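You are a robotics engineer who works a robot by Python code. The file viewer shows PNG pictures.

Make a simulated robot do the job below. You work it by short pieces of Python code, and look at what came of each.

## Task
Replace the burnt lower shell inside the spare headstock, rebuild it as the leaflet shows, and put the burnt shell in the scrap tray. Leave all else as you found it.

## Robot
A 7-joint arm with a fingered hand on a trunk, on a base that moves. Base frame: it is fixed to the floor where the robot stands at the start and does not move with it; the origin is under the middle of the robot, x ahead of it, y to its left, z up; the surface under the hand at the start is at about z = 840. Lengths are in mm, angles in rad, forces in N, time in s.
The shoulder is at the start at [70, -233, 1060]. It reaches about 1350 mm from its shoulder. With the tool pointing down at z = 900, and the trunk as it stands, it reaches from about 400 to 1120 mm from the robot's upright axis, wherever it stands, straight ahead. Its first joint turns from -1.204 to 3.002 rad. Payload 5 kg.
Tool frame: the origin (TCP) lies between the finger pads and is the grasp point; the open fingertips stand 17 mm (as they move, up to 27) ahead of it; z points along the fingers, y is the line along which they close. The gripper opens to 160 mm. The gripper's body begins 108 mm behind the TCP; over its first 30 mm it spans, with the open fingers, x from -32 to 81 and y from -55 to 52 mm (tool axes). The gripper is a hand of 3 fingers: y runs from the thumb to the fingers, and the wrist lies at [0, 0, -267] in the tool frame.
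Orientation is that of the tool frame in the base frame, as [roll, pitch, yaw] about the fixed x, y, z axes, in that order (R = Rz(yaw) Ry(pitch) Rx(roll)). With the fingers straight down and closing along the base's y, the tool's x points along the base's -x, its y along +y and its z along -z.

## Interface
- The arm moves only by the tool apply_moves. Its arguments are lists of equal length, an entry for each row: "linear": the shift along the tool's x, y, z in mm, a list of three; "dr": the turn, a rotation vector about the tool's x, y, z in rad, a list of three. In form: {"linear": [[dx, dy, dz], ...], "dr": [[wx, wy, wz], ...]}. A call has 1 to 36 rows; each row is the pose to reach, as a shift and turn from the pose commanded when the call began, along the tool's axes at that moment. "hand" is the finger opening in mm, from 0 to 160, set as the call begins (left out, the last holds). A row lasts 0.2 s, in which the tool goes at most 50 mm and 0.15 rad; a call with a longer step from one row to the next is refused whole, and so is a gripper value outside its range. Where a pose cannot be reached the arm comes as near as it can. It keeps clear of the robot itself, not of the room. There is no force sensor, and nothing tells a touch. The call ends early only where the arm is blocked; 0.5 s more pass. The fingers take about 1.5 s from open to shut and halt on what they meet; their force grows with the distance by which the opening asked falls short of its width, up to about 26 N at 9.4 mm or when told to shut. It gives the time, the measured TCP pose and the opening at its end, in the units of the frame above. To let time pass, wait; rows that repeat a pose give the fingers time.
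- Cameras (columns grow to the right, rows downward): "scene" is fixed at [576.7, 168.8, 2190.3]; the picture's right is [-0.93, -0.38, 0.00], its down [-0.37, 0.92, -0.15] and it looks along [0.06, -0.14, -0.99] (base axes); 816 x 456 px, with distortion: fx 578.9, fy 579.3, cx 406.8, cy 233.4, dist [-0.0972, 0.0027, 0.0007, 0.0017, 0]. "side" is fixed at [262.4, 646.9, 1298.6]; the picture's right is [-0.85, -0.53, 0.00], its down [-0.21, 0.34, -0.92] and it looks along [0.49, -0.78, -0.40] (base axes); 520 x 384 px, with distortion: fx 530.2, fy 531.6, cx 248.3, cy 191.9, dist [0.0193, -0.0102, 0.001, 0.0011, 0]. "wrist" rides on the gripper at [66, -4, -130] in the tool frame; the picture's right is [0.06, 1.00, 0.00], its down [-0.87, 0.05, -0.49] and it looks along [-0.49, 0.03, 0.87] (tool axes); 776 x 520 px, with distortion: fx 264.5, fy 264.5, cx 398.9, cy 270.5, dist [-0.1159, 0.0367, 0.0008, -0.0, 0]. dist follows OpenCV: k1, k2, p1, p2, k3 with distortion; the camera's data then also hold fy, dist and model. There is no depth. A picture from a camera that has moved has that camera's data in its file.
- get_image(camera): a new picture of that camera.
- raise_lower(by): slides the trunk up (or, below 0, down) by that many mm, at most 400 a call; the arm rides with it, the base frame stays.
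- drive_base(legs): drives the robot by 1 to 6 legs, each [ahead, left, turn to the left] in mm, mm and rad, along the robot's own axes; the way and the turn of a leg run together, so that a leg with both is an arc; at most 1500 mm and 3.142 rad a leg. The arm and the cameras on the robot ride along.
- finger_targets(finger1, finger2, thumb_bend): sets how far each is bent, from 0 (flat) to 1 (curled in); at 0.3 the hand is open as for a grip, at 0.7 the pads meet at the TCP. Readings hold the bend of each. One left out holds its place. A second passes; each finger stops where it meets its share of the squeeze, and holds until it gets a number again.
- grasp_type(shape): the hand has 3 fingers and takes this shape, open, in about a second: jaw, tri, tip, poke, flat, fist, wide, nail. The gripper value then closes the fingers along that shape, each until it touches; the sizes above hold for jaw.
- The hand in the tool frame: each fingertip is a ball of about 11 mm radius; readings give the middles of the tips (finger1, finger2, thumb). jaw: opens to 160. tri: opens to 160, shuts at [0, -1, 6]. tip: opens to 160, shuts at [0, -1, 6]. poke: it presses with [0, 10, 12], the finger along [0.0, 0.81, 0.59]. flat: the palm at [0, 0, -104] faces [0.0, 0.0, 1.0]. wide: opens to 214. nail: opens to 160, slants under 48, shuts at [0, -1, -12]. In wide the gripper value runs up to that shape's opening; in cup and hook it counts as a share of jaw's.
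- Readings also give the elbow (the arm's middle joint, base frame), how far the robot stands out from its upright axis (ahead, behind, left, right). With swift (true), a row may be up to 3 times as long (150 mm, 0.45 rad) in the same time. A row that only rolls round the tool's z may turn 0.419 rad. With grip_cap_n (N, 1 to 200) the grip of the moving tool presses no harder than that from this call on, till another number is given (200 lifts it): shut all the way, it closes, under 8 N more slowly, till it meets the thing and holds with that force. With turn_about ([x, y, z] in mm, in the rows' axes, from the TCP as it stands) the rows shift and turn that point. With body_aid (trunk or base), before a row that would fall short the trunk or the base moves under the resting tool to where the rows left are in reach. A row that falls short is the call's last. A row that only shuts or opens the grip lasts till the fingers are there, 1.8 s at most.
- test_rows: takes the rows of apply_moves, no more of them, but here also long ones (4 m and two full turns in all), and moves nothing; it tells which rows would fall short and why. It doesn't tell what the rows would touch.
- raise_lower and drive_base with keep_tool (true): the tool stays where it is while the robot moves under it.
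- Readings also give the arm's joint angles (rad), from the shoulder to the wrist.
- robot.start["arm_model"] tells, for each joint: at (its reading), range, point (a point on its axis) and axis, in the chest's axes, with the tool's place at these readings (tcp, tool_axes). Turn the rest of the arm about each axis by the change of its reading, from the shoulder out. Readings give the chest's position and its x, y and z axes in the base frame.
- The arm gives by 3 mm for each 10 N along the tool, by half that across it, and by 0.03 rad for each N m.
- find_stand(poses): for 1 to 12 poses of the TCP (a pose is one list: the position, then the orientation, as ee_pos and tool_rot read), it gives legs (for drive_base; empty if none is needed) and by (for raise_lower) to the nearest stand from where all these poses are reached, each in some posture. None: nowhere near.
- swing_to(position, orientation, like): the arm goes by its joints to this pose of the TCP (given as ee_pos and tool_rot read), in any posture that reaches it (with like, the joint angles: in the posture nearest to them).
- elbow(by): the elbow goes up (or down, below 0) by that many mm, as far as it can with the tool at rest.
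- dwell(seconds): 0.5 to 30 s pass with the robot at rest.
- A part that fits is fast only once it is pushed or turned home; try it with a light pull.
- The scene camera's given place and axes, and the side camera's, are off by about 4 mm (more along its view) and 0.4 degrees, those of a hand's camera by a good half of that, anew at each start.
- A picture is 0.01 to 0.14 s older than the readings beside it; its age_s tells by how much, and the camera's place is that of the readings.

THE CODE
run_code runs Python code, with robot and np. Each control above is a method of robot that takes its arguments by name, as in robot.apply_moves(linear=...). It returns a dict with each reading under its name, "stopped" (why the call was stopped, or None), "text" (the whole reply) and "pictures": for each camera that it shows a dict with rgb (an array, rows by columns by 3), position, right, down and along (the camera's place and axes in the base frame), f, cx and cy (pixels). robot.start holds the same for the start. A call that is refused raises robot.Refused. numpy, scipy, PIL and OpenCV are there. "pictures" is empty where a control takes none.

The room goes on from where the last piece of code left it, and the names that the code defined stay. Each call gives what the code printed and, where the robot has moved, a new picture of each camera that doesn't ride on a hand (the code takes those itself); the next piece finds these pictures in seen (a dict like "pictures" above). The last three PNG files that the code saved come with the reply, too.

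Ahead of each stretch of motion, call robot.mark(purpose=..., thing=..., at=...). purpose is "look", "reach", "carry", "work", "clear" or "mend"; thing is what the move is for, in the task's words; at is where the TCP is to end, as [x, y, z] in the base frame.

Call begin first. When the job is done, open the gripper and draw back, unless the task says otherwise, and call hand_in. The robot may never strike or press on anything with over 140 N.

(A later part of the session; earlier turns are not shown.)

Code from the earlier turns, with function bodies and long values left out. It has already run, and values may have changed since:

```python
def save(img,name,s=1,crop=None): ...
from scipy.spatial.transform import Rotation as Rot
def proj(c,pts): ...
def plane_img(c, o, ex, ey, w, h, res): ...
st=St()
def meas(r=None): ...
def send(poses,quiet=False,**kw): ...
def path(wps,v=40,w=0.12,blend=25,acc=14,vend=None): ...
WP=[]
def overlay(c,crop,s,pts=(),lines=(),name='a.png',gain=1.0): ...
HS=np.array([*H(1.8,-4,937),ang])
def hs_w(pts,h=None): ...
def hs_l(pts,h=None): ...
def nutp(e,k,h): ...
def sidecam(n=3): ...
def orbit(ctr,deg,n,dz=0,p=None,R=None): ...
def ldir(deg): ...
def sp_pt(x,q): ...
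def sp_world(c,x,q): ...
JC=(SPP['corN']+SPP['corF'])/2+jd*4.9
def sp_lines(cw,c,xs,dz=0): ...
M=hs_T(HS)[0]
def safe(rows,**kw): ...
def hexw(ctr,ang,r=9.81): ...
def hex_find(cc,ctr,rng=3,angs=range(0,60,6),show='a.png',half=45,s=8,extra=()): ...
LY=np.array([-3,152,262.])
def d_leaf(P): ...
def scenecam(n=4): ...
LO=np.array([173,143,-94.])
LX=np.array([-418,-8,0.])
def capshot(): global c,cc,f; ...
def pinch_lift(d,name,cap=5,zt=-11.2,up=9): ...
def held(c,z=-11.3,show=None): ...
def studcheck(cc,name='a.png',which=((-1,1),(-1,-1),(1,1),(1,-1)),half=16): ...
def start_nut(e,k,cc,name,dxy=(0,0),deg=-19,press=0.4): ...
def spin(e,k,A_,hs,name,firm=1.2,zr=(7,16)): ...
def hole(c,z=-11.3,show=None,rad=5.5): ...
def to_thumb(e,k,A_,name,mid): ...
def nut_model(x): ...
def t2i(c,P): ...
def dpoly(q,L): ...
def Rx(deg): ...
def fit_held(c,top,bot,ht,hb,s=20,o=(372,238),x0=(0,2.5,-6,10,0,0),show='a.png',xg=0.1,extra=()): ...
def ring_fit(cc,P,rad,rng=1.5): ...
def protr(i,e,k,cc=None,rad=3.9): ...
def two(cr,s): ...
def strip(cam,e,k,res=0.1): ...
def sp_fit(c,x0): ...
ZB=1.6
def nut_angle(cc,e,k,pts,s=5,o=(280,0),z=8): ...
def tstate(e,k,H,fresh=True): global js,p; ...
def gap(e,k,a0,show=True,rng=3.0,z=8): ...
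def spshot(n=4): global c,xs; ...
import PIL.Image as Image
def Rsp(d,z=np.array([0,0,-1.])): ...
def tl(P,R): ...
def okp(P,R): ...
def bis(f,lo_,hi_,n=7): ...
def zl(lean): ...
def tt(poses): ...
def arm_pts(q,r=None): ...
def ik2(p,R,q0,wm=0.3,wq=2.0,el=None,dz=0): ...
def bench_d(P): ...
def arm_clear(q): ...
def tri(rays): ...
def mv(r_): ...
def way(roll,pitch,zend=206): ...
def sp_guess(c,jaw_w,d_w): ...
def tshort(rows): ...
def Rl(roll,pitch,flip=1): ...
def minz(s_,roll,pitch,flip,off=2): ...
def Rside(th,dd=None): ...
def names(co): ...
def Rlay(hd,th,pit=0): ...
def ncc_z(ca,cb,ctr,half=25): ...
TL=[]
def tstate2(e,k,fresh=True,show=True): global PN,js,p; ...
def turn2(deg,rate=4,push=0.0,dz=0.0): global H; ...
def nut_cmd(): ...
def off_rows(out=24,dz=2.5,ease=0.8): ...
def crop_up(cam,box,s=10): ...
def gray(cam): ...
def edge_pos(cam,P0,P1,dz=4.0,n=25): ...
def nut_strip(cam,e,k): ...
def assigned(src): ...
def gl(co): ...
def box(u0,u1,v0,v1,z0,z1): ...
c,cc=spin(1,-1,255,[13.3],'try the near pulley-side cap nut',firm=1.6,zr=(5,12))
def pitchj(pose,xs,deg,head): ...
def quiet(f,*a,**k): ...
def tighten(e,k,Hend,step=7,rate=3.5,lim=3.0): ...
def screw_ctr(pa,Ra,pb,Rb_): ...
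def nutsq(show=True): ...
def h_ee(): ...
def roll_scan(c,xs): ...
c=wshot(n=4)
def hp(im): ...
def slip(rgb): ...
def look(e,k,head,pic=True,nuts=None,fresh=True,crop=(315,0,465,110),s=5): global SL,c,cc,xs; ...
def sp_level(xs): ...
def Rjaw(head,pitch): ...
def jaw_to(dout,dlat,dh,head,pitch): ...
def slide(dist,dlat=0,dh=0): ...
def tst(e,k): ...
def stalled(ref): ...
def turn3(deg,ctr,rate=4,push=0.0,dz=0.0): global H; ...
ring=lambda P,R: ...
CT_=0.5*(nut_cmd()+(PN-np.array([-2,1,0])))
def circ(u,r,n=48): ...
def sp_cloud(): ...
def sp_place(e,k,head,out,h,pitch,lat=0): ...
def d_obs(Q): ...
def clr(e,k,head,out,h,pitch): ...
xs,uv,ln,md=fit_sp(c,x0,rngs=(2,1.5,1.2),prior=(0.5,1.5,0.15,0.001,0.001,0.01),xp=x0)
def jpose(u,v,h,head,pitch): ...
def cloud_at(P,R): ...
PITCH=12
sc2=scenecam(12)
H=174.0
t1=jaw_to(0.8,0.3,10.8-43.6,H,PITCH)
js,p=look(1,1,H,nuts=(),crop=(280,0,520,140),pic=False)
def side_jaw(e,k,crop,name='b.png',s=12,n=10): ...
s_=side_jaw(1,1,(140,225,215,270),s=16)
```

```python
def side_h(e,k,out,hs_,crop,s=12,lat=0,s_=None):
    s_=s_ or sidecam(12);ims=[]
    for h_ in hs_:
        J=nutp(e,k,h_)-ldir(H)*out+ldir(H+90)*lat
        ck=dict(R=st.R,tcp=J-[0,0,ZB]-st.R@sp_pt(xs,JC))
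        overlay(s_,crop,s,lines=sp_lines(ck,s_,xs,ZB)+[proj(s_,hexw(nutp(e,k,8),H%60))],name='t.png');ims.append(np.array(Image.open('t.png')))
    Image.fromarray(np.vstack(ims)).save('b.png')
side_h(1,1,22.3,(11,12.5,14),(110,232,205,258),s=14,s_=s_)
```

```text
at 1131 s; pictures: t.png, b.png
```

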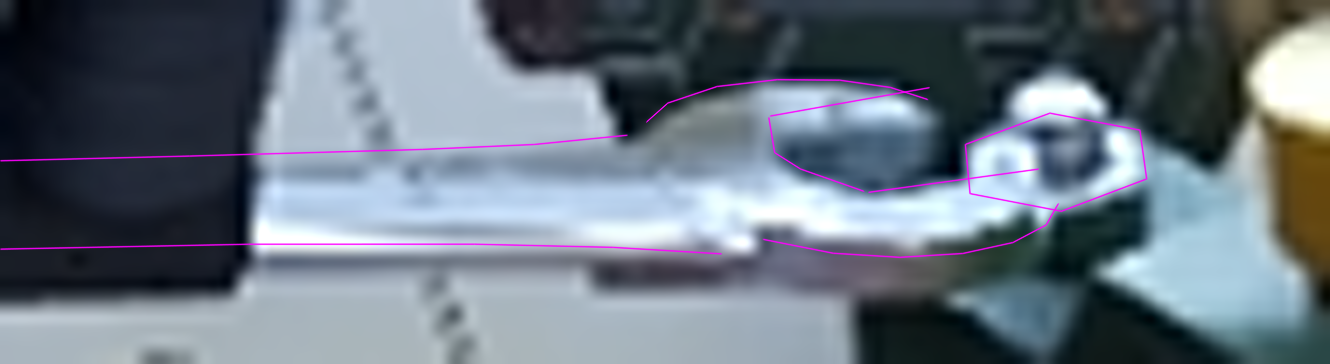

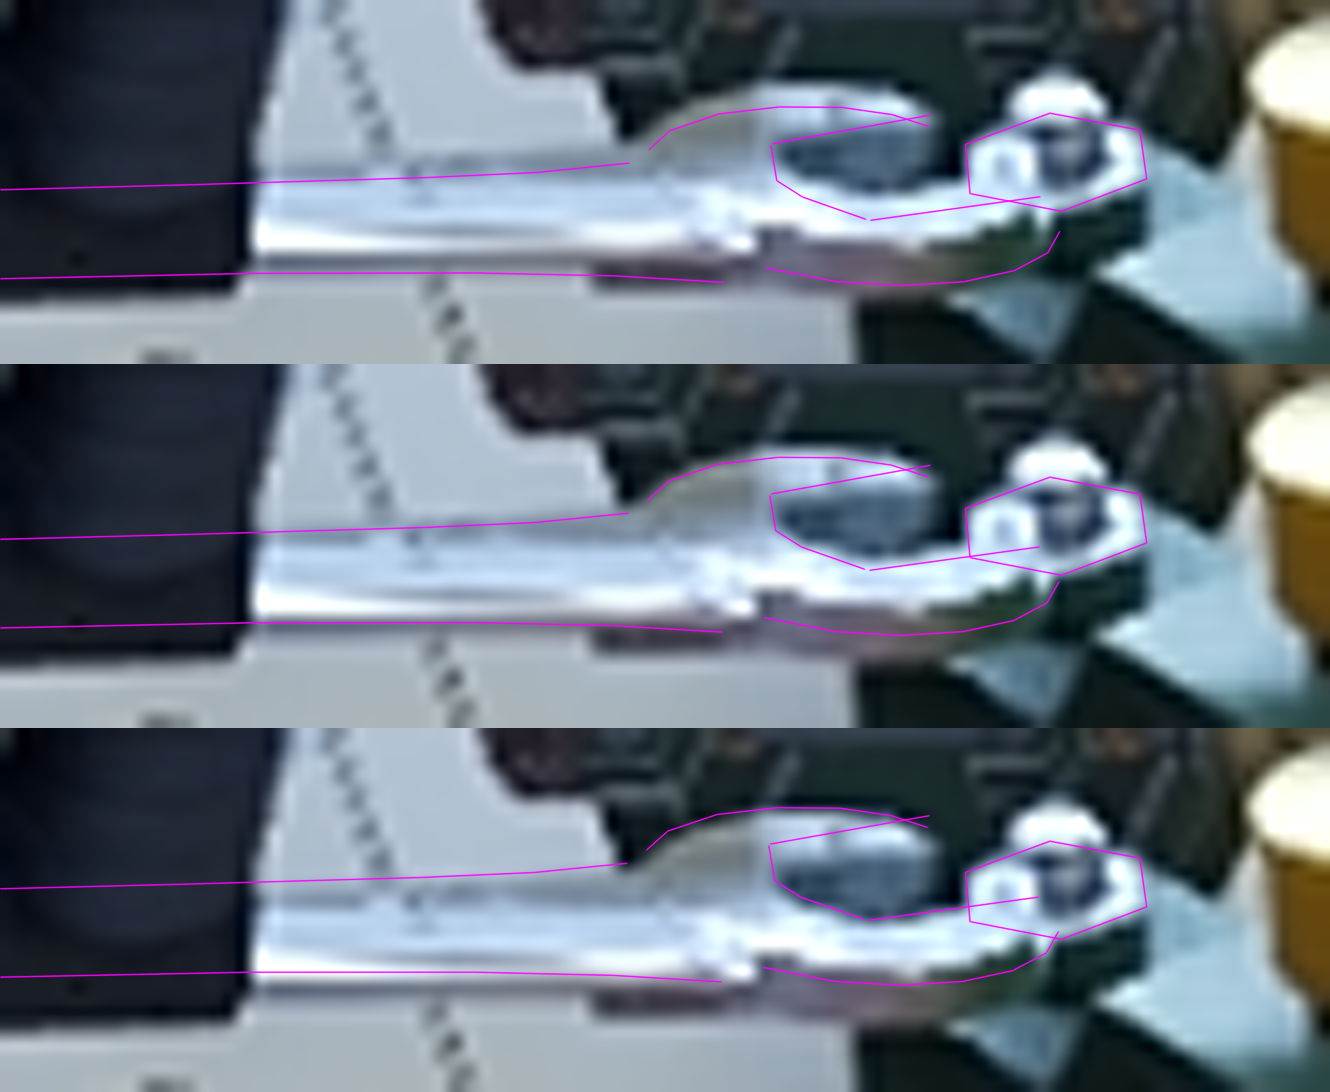

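```python
def slide2(dist,dz0,dz1,dlat=0):
    "on along the slot, first down by dz0, by dz1 in all"
    p0=st.p.copy();ax=ldir(H);rows=[]
    for s in(0.05,0.15,0.28,0.43,0.59,0.75,0.9,1):
        f=min(1,s*6.7);rows.append((p0+ax*dist*s+ldir(H+90)*dlat*f+[0,0,-dz0*f-(dz1-dz0)*s],st.R))
    return send(rows,quiet=True)
slide2(20.3,1.6,4.6)
o_,l_=tst(1,1)
print(hs_l(nut_cmd()),hs_l(PN))
side_h(1,1,2.2,(7,8.5),(120,232,215,260),s=14)
```

```text
cmd 174.0 jaw 173.7 nut 172.5 (flats 22.5, score 46) out 2.2 lat -0.6 h 6.2 | lag tool [-2.1  0.9 -1.3] yaw -0.47 tips y [14.3, 14.7, -17.2] z [-10.8, -11.6, -11.7] | slip ['?', [0.0, 0.1]] h_ee 6.8
[84.09 48.89  5.98] [85.03 47.85  8.  ]
at 1135 s; pictures: scene, side, a.png, t.png, b.png
```

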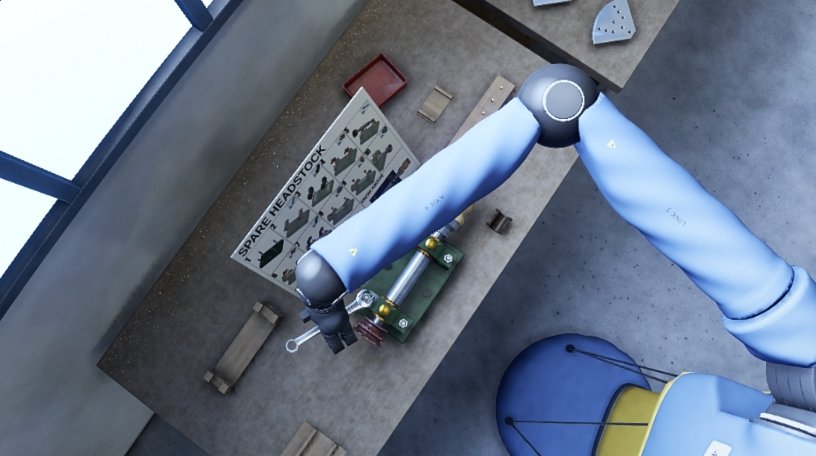

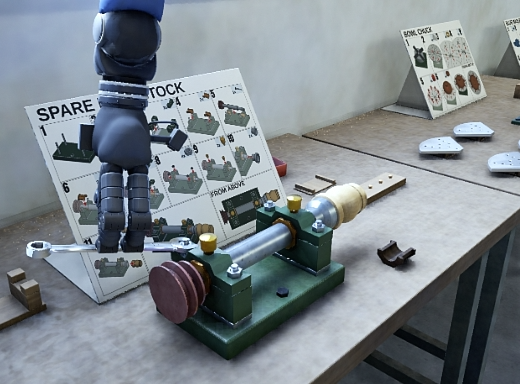

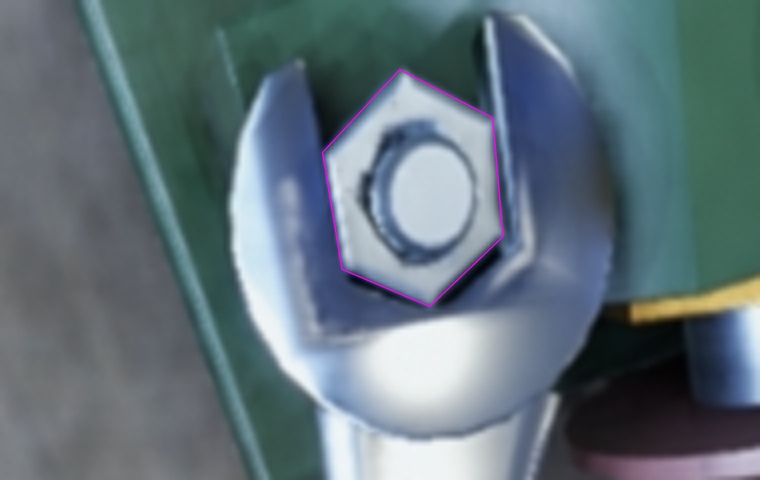

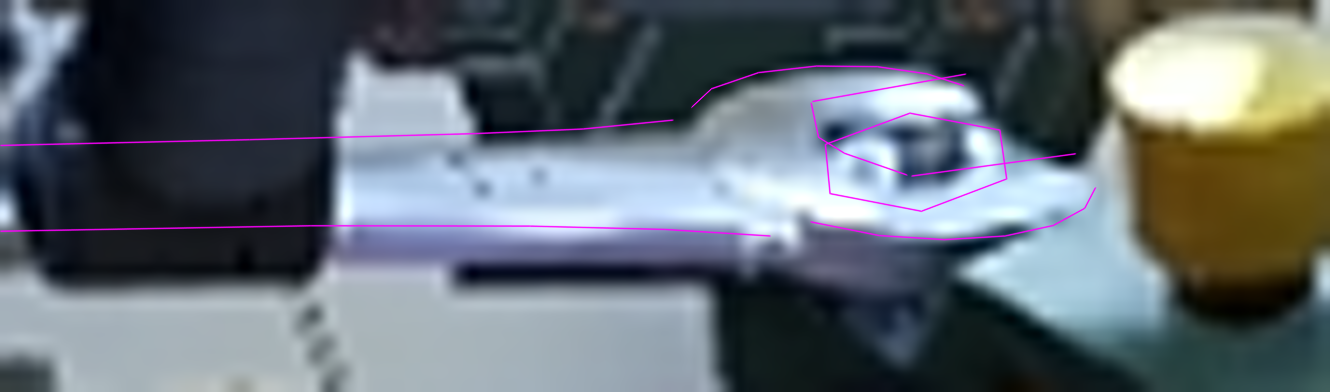

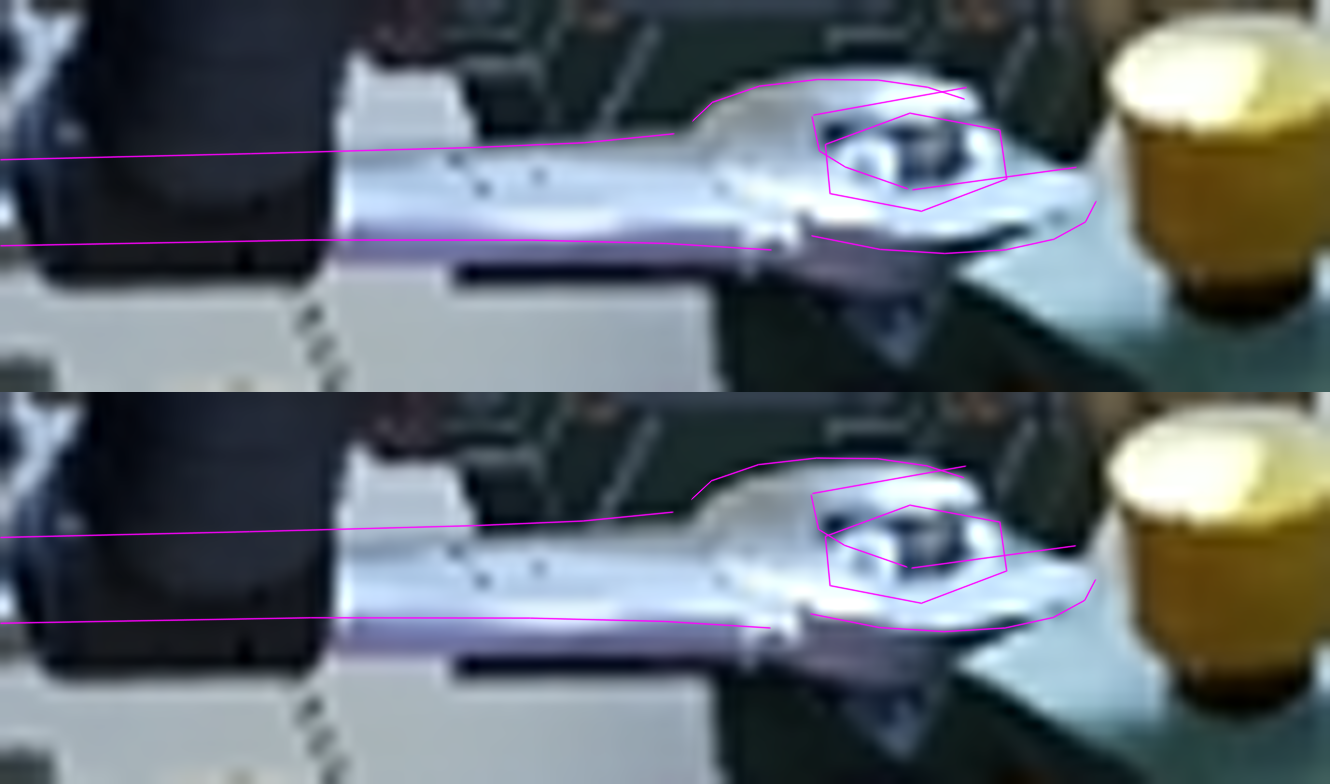

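```python
def turn4(deg,ctr,dp=0.0,rate=4,push=0.0,dz=0.0):
    "turn about the nut; the handle rises by dp degrees about the jaw's cross axis"
    global H,PITCH
    n=max(int(np.ceil(abs(deg)/rate))+1,3);w=np.array([min(1,0.6+0.4*i,0.6+0.4*(n-1-i)) for i in range(n)]);s=np.cumsum(w)/w.sum();rows=[]
    for a in s:
        P,R=pitchj((st.p,st.R),xs,dp*a,H) if dp>0 else (st.p,st.R)
        rows+=orbit(ctr,deg*a,1,p=P+ldir(H)*push*a+[0,0,dz*a],R=R)
    r=safe(rows,quiet=True);H+=deg;PITCH+=dp
    return r
def give(ref,b=1.3):
    t=TL[-1];return np.mean([t['tips'][j][1]-ref['tips'][j][1] for j in(0,1)])+t['err'][1]-b
def stroke(e,k,Hend,pend,step=9,lim=2.6,dz=0.0,ref=None):
    ref=ref or TL[-1];H0,P0=H,PITCH
    n=int(np.ceil((H-Hend)/step-1e-6))
    for i in range(n):
        turn4((Hend-H0)/n,CT_,(pend-P0)/n,dz=dz/n);o_,l_=tst(e,k);gv=give(ref);t=TL[-1]
        print('     give %.1f  nut-H %.1f'%(gv,t['nut']-t['H']))
        if gv>lim or t['nut']-t['H']>5.5 or st.last['stopped']: return False
    return True
CT_=0.5*(nut_cmd()+(PN-np.array([-2,1,0])));print(hs_l(CT_))
ref=TL[-1]
robot.mark(purpose='work',thing='tighten the far pulley-side cap nut',at=orbit(CT_,-42,1)[0][0].tolist())
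stroke(1,1,140,17,step=9,dz=0.5)
print(d_obs(cloud_at(*meas())))
```

```text
[84.29 49.46  6.99]
  cmd 165.5 jaw 165.4 nut 167.1 (flats 17.1, score 47) out 2.4 lat -0.8 h 6.4 | lag tool [-1.2  2.4 -1.2] yaw -0.12 tips y [14.3, 14.7, -17.2] z [-10.8, -11.6, -11.7] | slip [[-0.3, 0.3], '?'] h_ee 5.0
     give 1.1  nut-H 1.6
  cmd 157.0 jaw 157.2 nut 158.9 (flats 8.9, score 45) out 2.5 lat -1.1 h 5.1 | lag tool [-0.2  2.  -0.8] yaw -0.01 tips y [14.3, 14.7, -17.2] z [-10.8, -11.6, -11.7] | slip [[-1.3, 0.1], '?'] h_ee 6.3
     give 0.7  nut-H 1.9
  cmd 148.5 jaw 149.8 nut 150.7 (flats 0.7, score 47) out 1.9 lat -0.1 h 7.1 | lag tool [-0.7  1.8 -1.4] yaw 0.28 tips y [14.3, 14.7, -17.2] z [-10.8, -11.6, -11.7] | slip [[-1.7, -0.1], '?'] h_ee 5.6
     give 0.5  nut-H 2.2
  cmd 140.0 jaw 140.1 nut 141.5 (flats 51.5, score 45) out 2.6 lat -1.5 h 5.7 | lag tool [-0.5  2.3  0. ] yaw 0.12 tips y [14.3, 14.7, -17.2] z [-10.8, -11.6, -11.7] | slip [[-1.8, 0.1], '?'] h_ee 5.5
     give 1.0  nut-H 1.5
{'hump': np.float64(-2.598310965242738), 'flat': np.float64(-3.7331969969335432), 'pul': np.float64(12.650174508595285), 'pul1': np.float64(11.12544022181281), 'oil': np.float64(18.14870282459808), 'leaf': np.float64(19.762956656956142), 'studPf': np.float64(2.2724854798516594)}
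at 1147 s; pictures: scene, side, a.png
```

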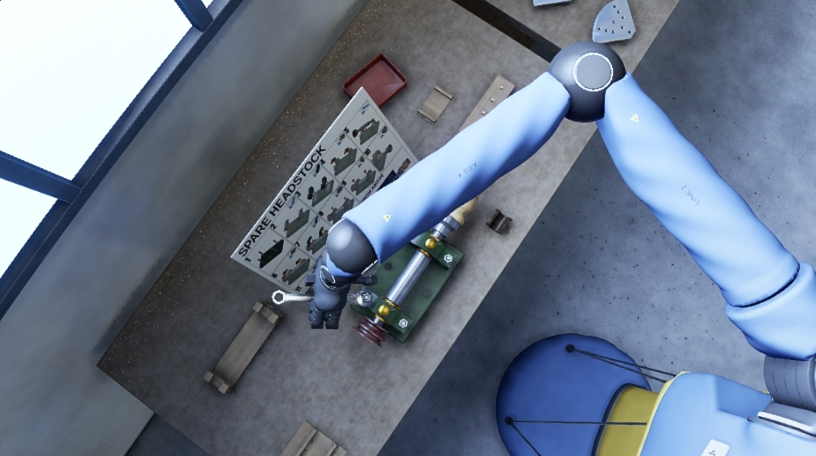

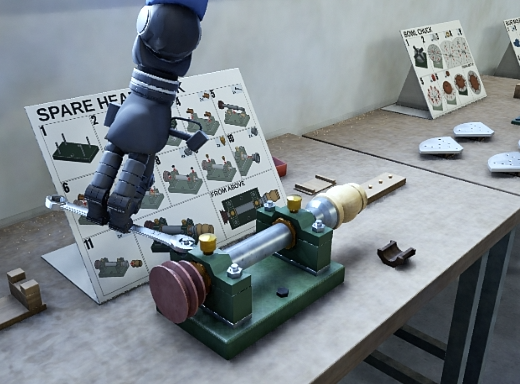

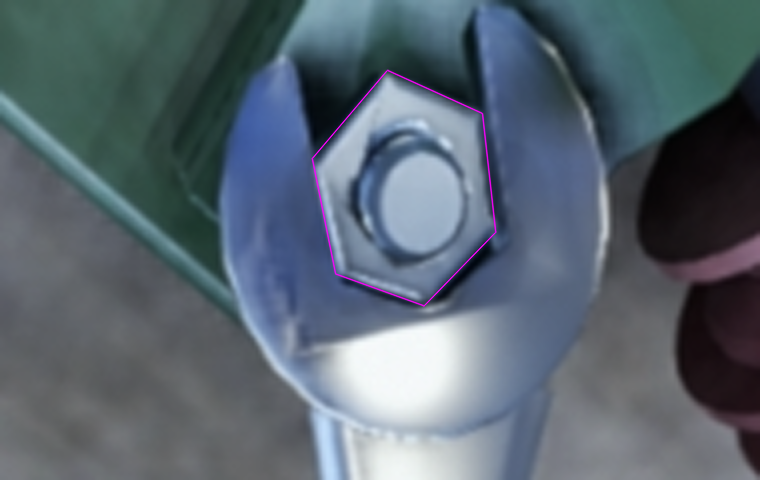

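```python
s_=sidecam(12)
side_h(1,1,2.2,(6.5,8.5),(35,185,215,260),s=8,s_=s_)
sc2=scenecam(8)
J=nutp(1,1,7.5)-ldir(H)*2.2;ck=dict(R=st.R,tcp=J-[0,0,ZB]-st.R@sp_pt(xs,JC))
edge=lambda a,b:proj(sc2,hs_w(np.linspace(a,b,8)))
overlay(sc2,(220,230,400,340),7,lines=sp_lines(ck,sc2,xs,ZB)+[edge(LO,LO+LY),edge(LO,LO+LX),edge(LO+LY,LO+LY+LX)],name='c.png')
save(np.concatenate([WP[i]['rgb'][0:400,340:470] for i in range(len(WP)-5,len(WP))],1),'a.png',2.5)
def ring_clear(e,k,head,pitch,out=2.2,h=7.8):
    S_,P,R=sp_place(e,k,head,out,h,pitch);return round(float(d_leaf(S_['ring']).min()),1)
print([(hd_,[ring_clear(1,1,hd_,pt) for pt in(17,18,19,20)]) for hd_ in(134,132,130,128,126)])
```

```text
[(134, [7.4, 9.5, 11.7, 13.8]), (132, [4.8, 7.0, 9.1, 11.3]), (130, [2.4, 4.6, 6.8, 9.0]), (128, [0.1, 2.3, 4.6, 6.8]), (126, [-1.9, 0.3, 2.5, 4.8])]
at 1151 s; pictures: b.png, c.png, a.png
```

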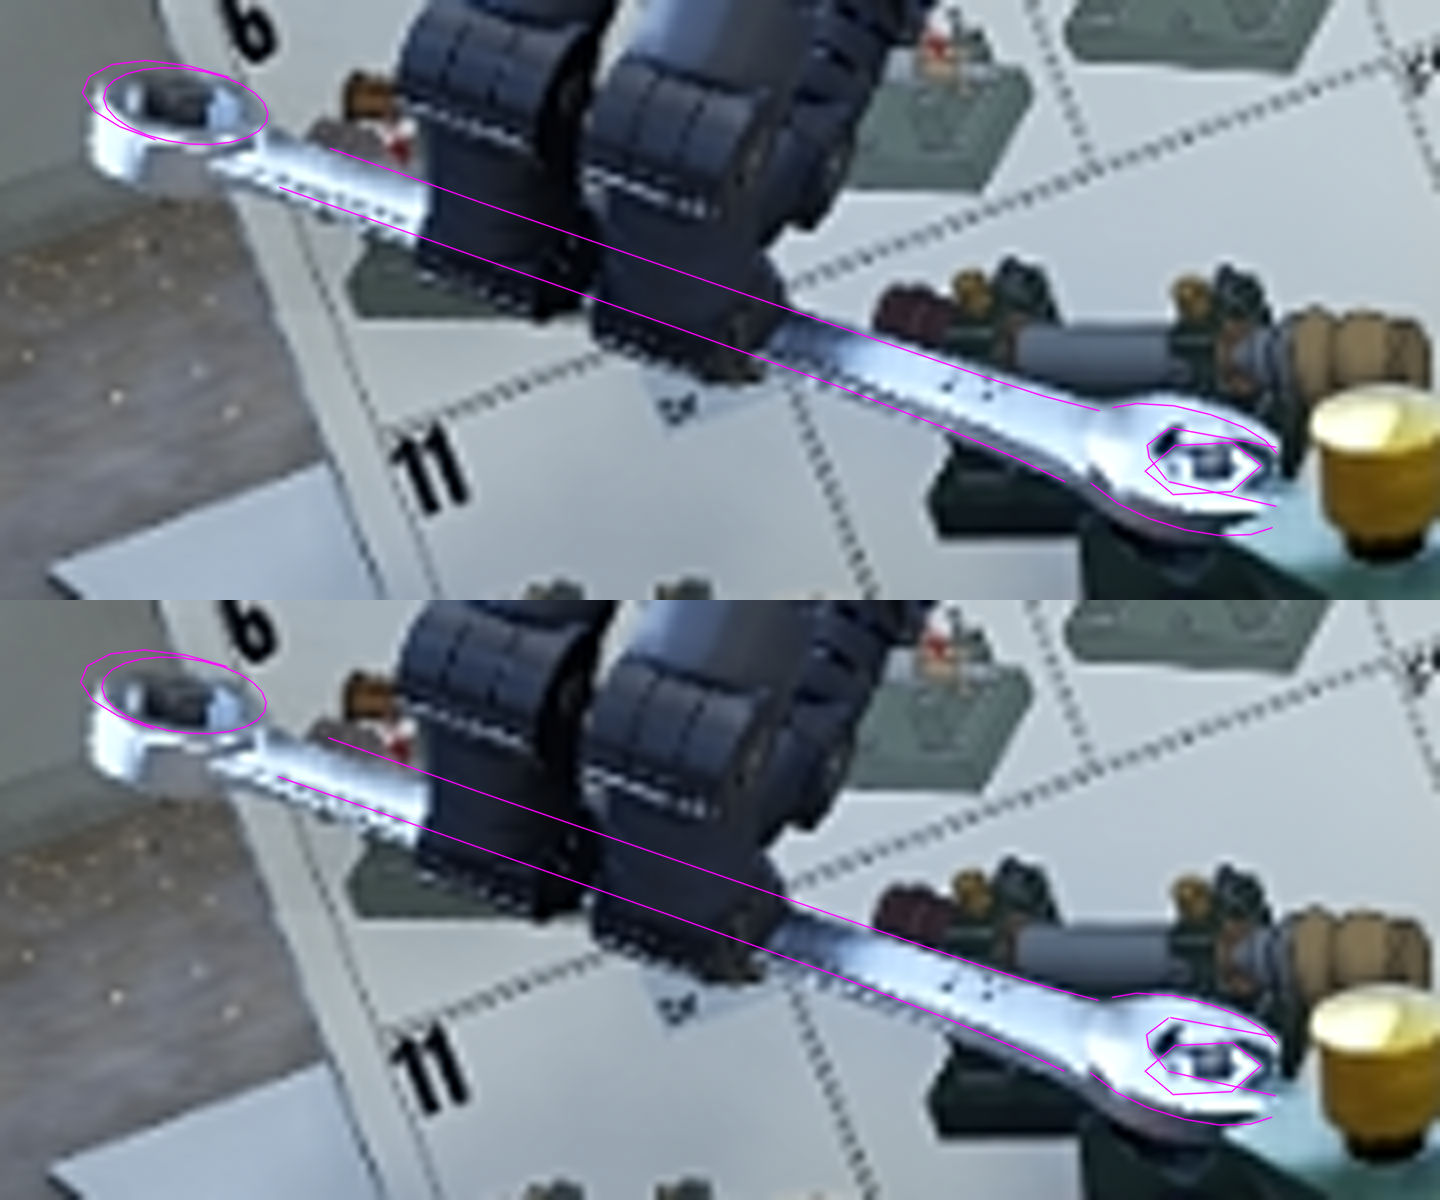

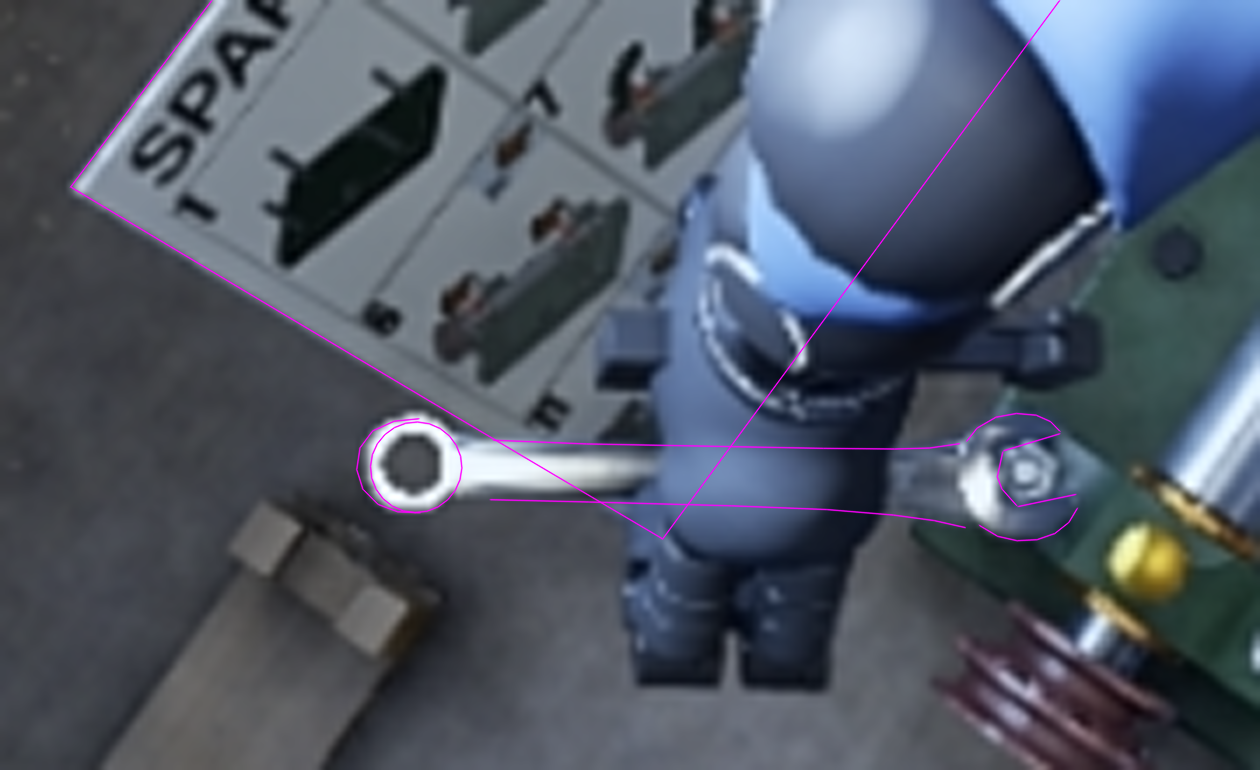

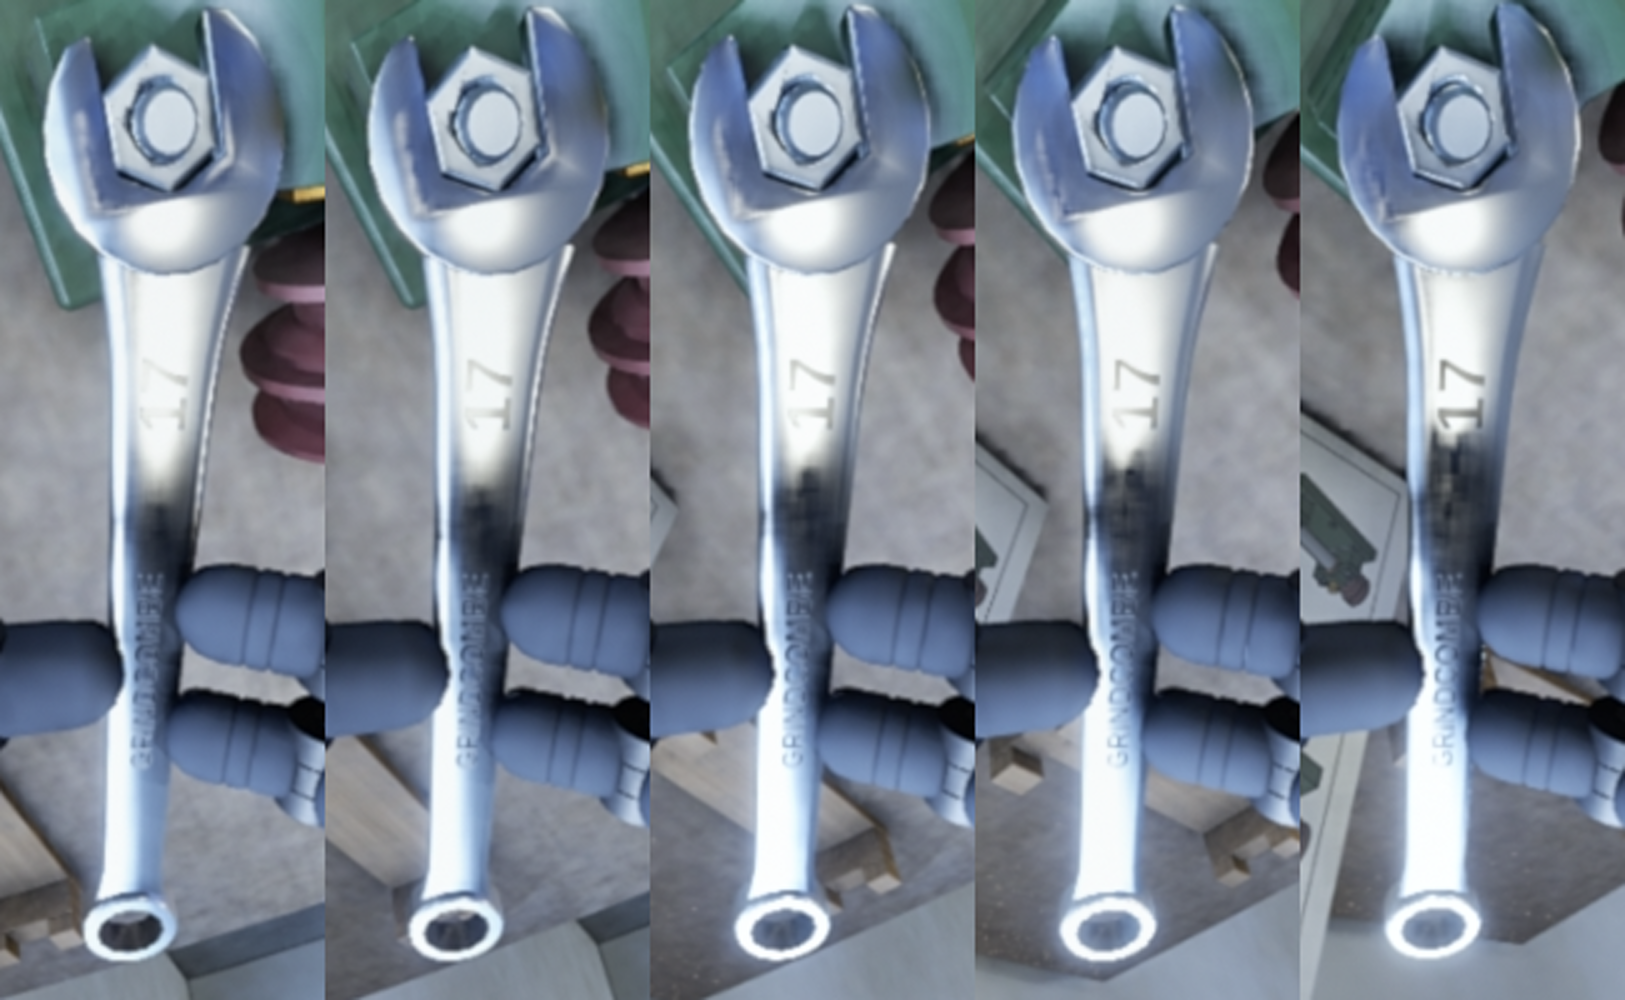

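```python
stroke(1,1,127.5,20,step=7,dz=1.3,ref=ref)
s_=sidecam(12)
side_h(1,1,2.2,(8.3,),(45,160,215,260),s=8,s_=s_)
```

```text
cmd 133.8 jaw 134.1 nut 141.7 (flats 51.7, score 27) out 5.0 lat -1.5 h 8.2 | lag tool [-1.7  3.5 -1.7] yaw 0.21 tips y [14.3, 14.7, -17.2] z [-10.8, -11.6, -11.7] | slip [[-1.8, 0.1], '?'] h_ee 4.8
     give 2.2  nut-H 7.9
at 1157 s; pictures: scene, side, a.png, t.png, b.png
```

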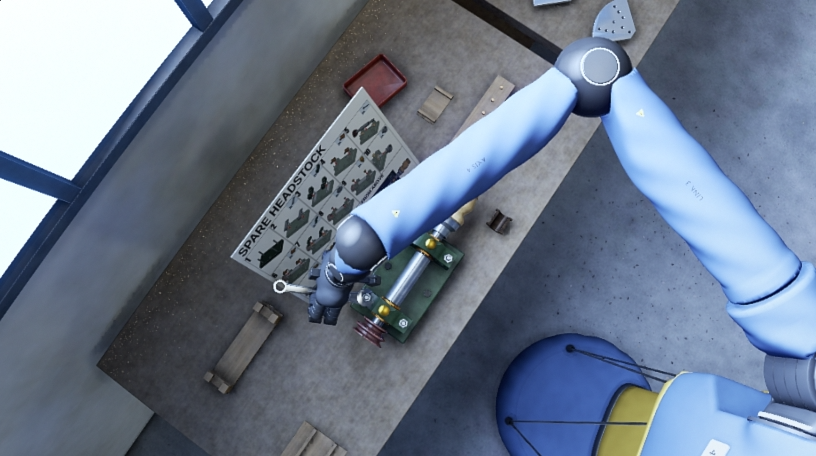

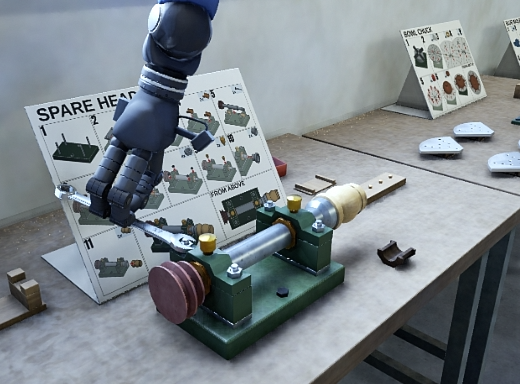

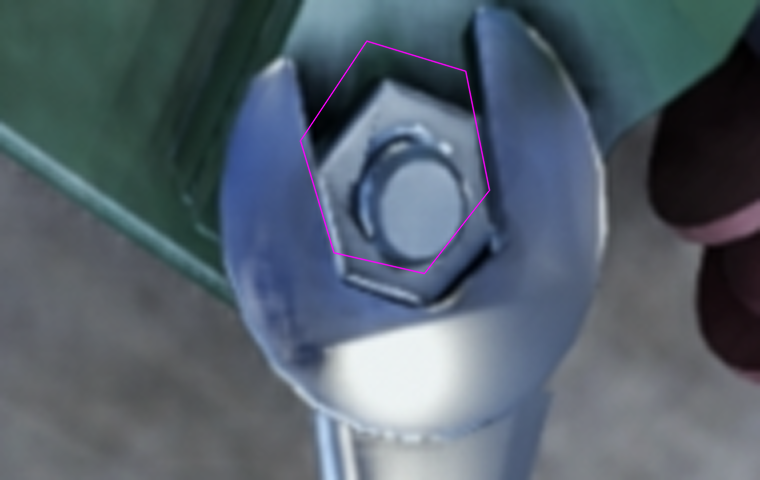

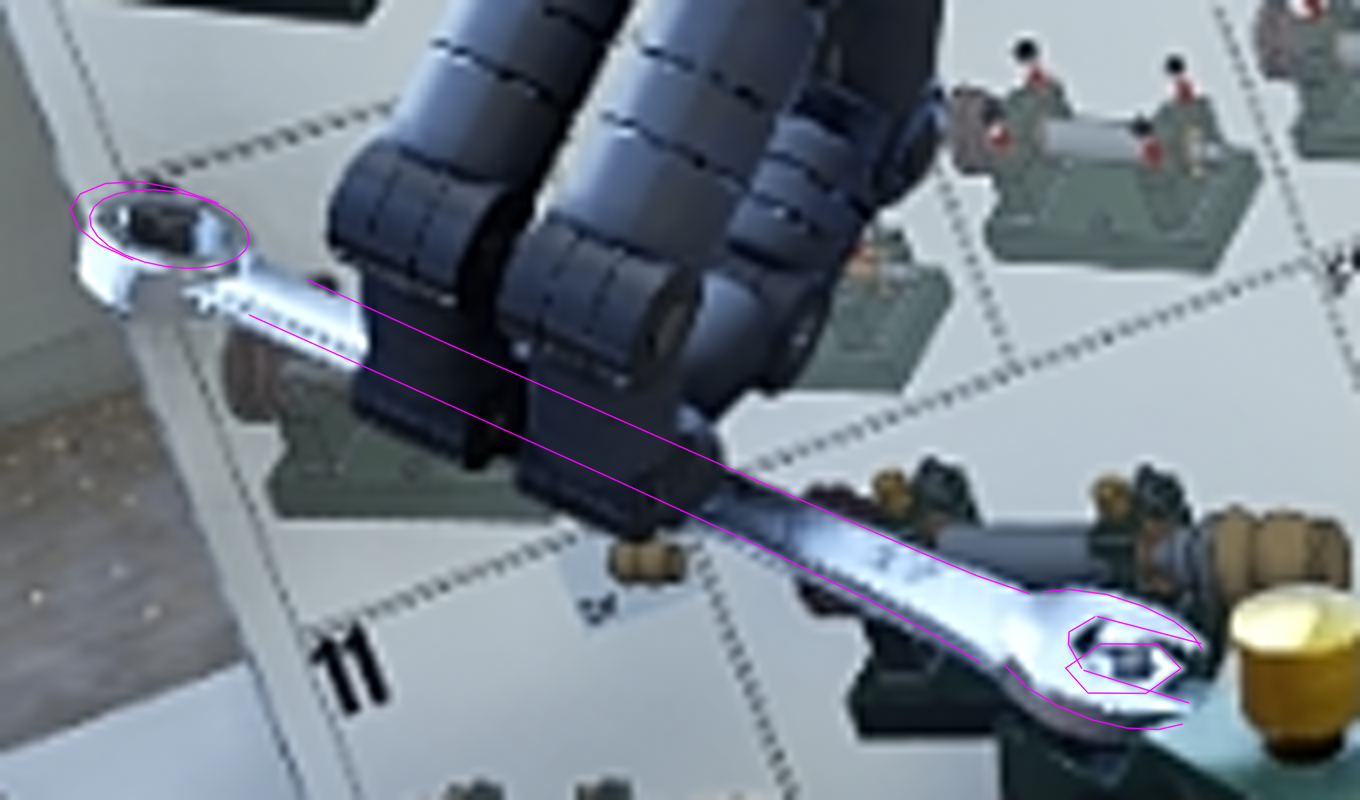

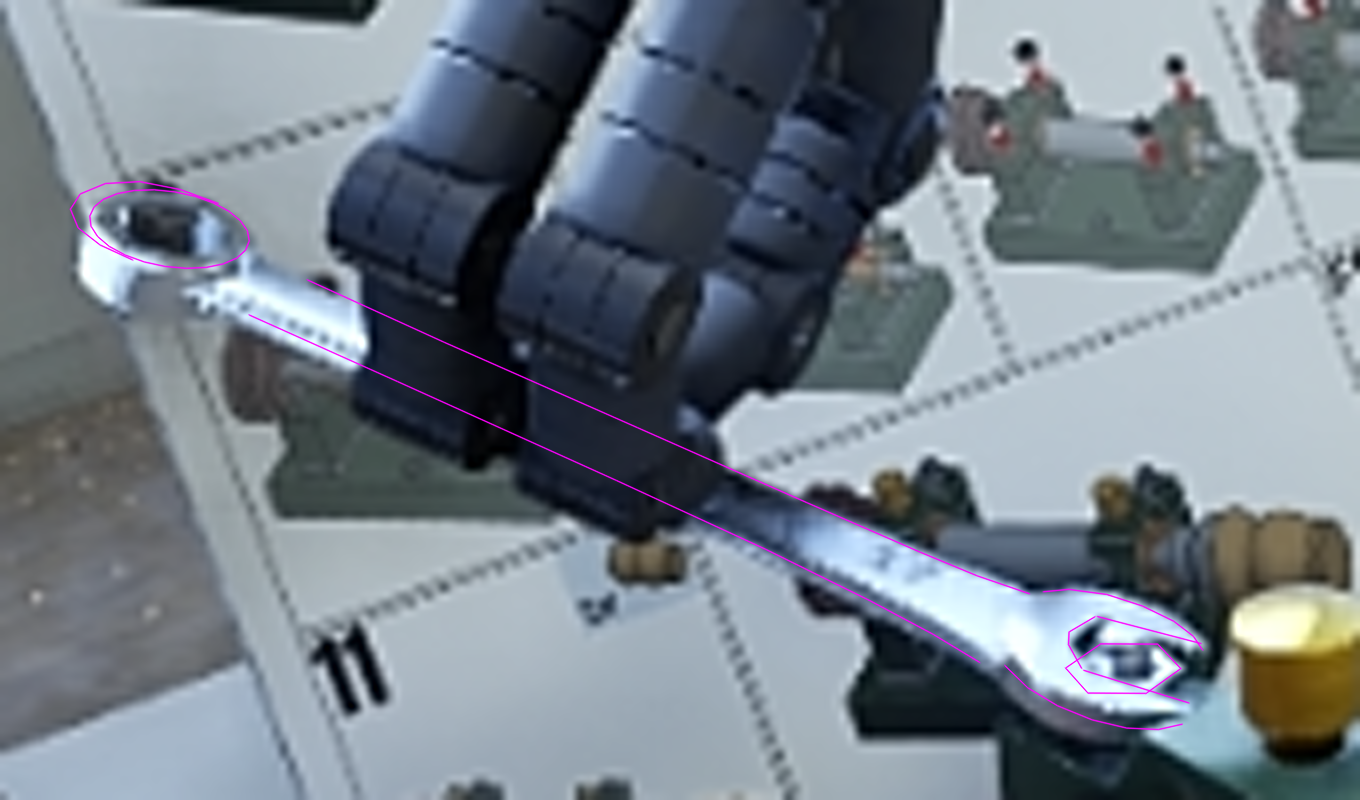

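```python
def tst(e,k,fresh=True,show=True):
    global js,p,PN
    (js,p),txt=quiet(look,e,k,H,nuts=(),fresh=fresh,pic=False)
    pj=sp_world(c,xs,JC)+[0,0,ZB]
    # camera shifted so that the jaw sits at its nominal height
    ck=dict(c);sh=np.array([0,0,HS[2]+7.5-pj[2]]);ck['position']=c['position']+sh;ck['tcp']=c['tcp']+sh
    for q_ in('gm','gx','gy'): ck.pop(q_,None)
    p0=pj+sh+ldir(H)*2.2;p0[2]=HS[2]+8
    P,a,s_=hex_find(ck,p0,rng=2,show=None,angs=range(0,60,4));PN=P
    rot=np.degrees(Rot.from_matrix(c['R']@st.R.T).as_rotvec()[2])
    dj=pj-P;out=-dj@ldir(H);lat=dj@ldir(H+90);hn=H+((a+30-H+30)%60-30);err=st.R.T@(c['tcp']-st.p)
    TL.append(dict(e=e,k=k,H=H,nut=hn,jaw=H+js[3],xs=xs.copy(),tips=st.last['fingertips'],rot=rot,err=err,t=st.last['t'],P=P))
    print('  cmd %.1f nut %.1f (flats %.1f, score %.0f) out %.1f lat %.1f | lag'%(H,hn,a,s_,out,lat),np.round(err,1),'yaw %.2f'%rot,'tips y',[t[1] for t in st.last['fingertips']],'| slip',[s_[:2] if s_[2]>.4 else '?' for s_ in np.array(SL).tolist()],'h_ee %.1f'%h_ee(),'nut at',np.round(hs_l(P)[:2],1))
    if show: overlay(ck,(300,0,490,120),4,lines=[proj(ck,hexw(P,a+30))],name='a.png',gain=0.8)
    return out,lat
TL.pop();tst(1,1,fresh=False)
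```

```text
  cmd 133.8 nut 137.3 (flats 47.3, score 41) out 2.1 lat -1.2 | lag [-1.7  3.5 -1.7] yaw 0.21 tips y [14.3, 14.7, -17.2] | slip [[-1.8, 0.1], '?'] h_ee 4.8 nut at [86.6 49.1]
at 1157 s; pictures: a.png
```

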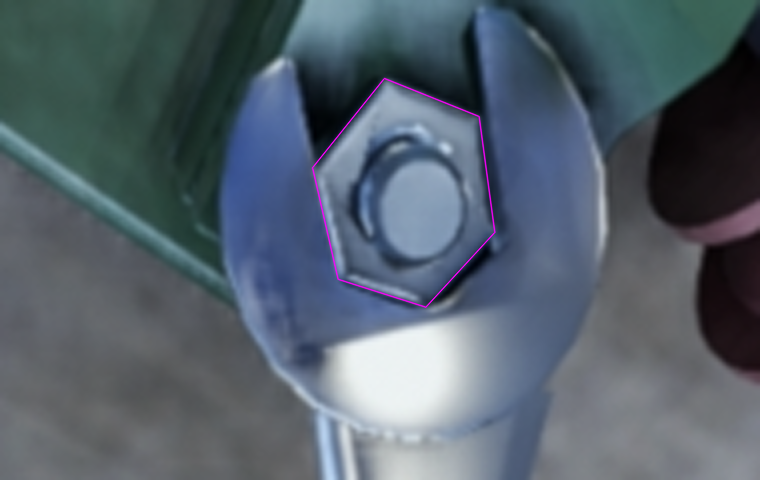

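```python
turn4(-6.0,CT_,1.3,dz=0.5,push=-0.8);tst(1,1);print(give(ref),PITCH)
s_=sidecam(12)
side_h(1,1,2.5,(8.3,),(45,160,215,260),s=8,s_=s_)
```

```text
cmd 127.8 nut 130.6 (flats 40.6, score 38) out 1.7 lat -1.4 | lag [ 0.4  3.  -1.1] yaw 0.34 tips y [14.3, 14.7, -17.2] | slip [[-1.8, 0.1], '?'] h_ee 6.8 nut at [85.7 49. ]
1.6630303498990544 19.8
at 1162 s; pictures: scene, side, a.png, t.png, b.png
```

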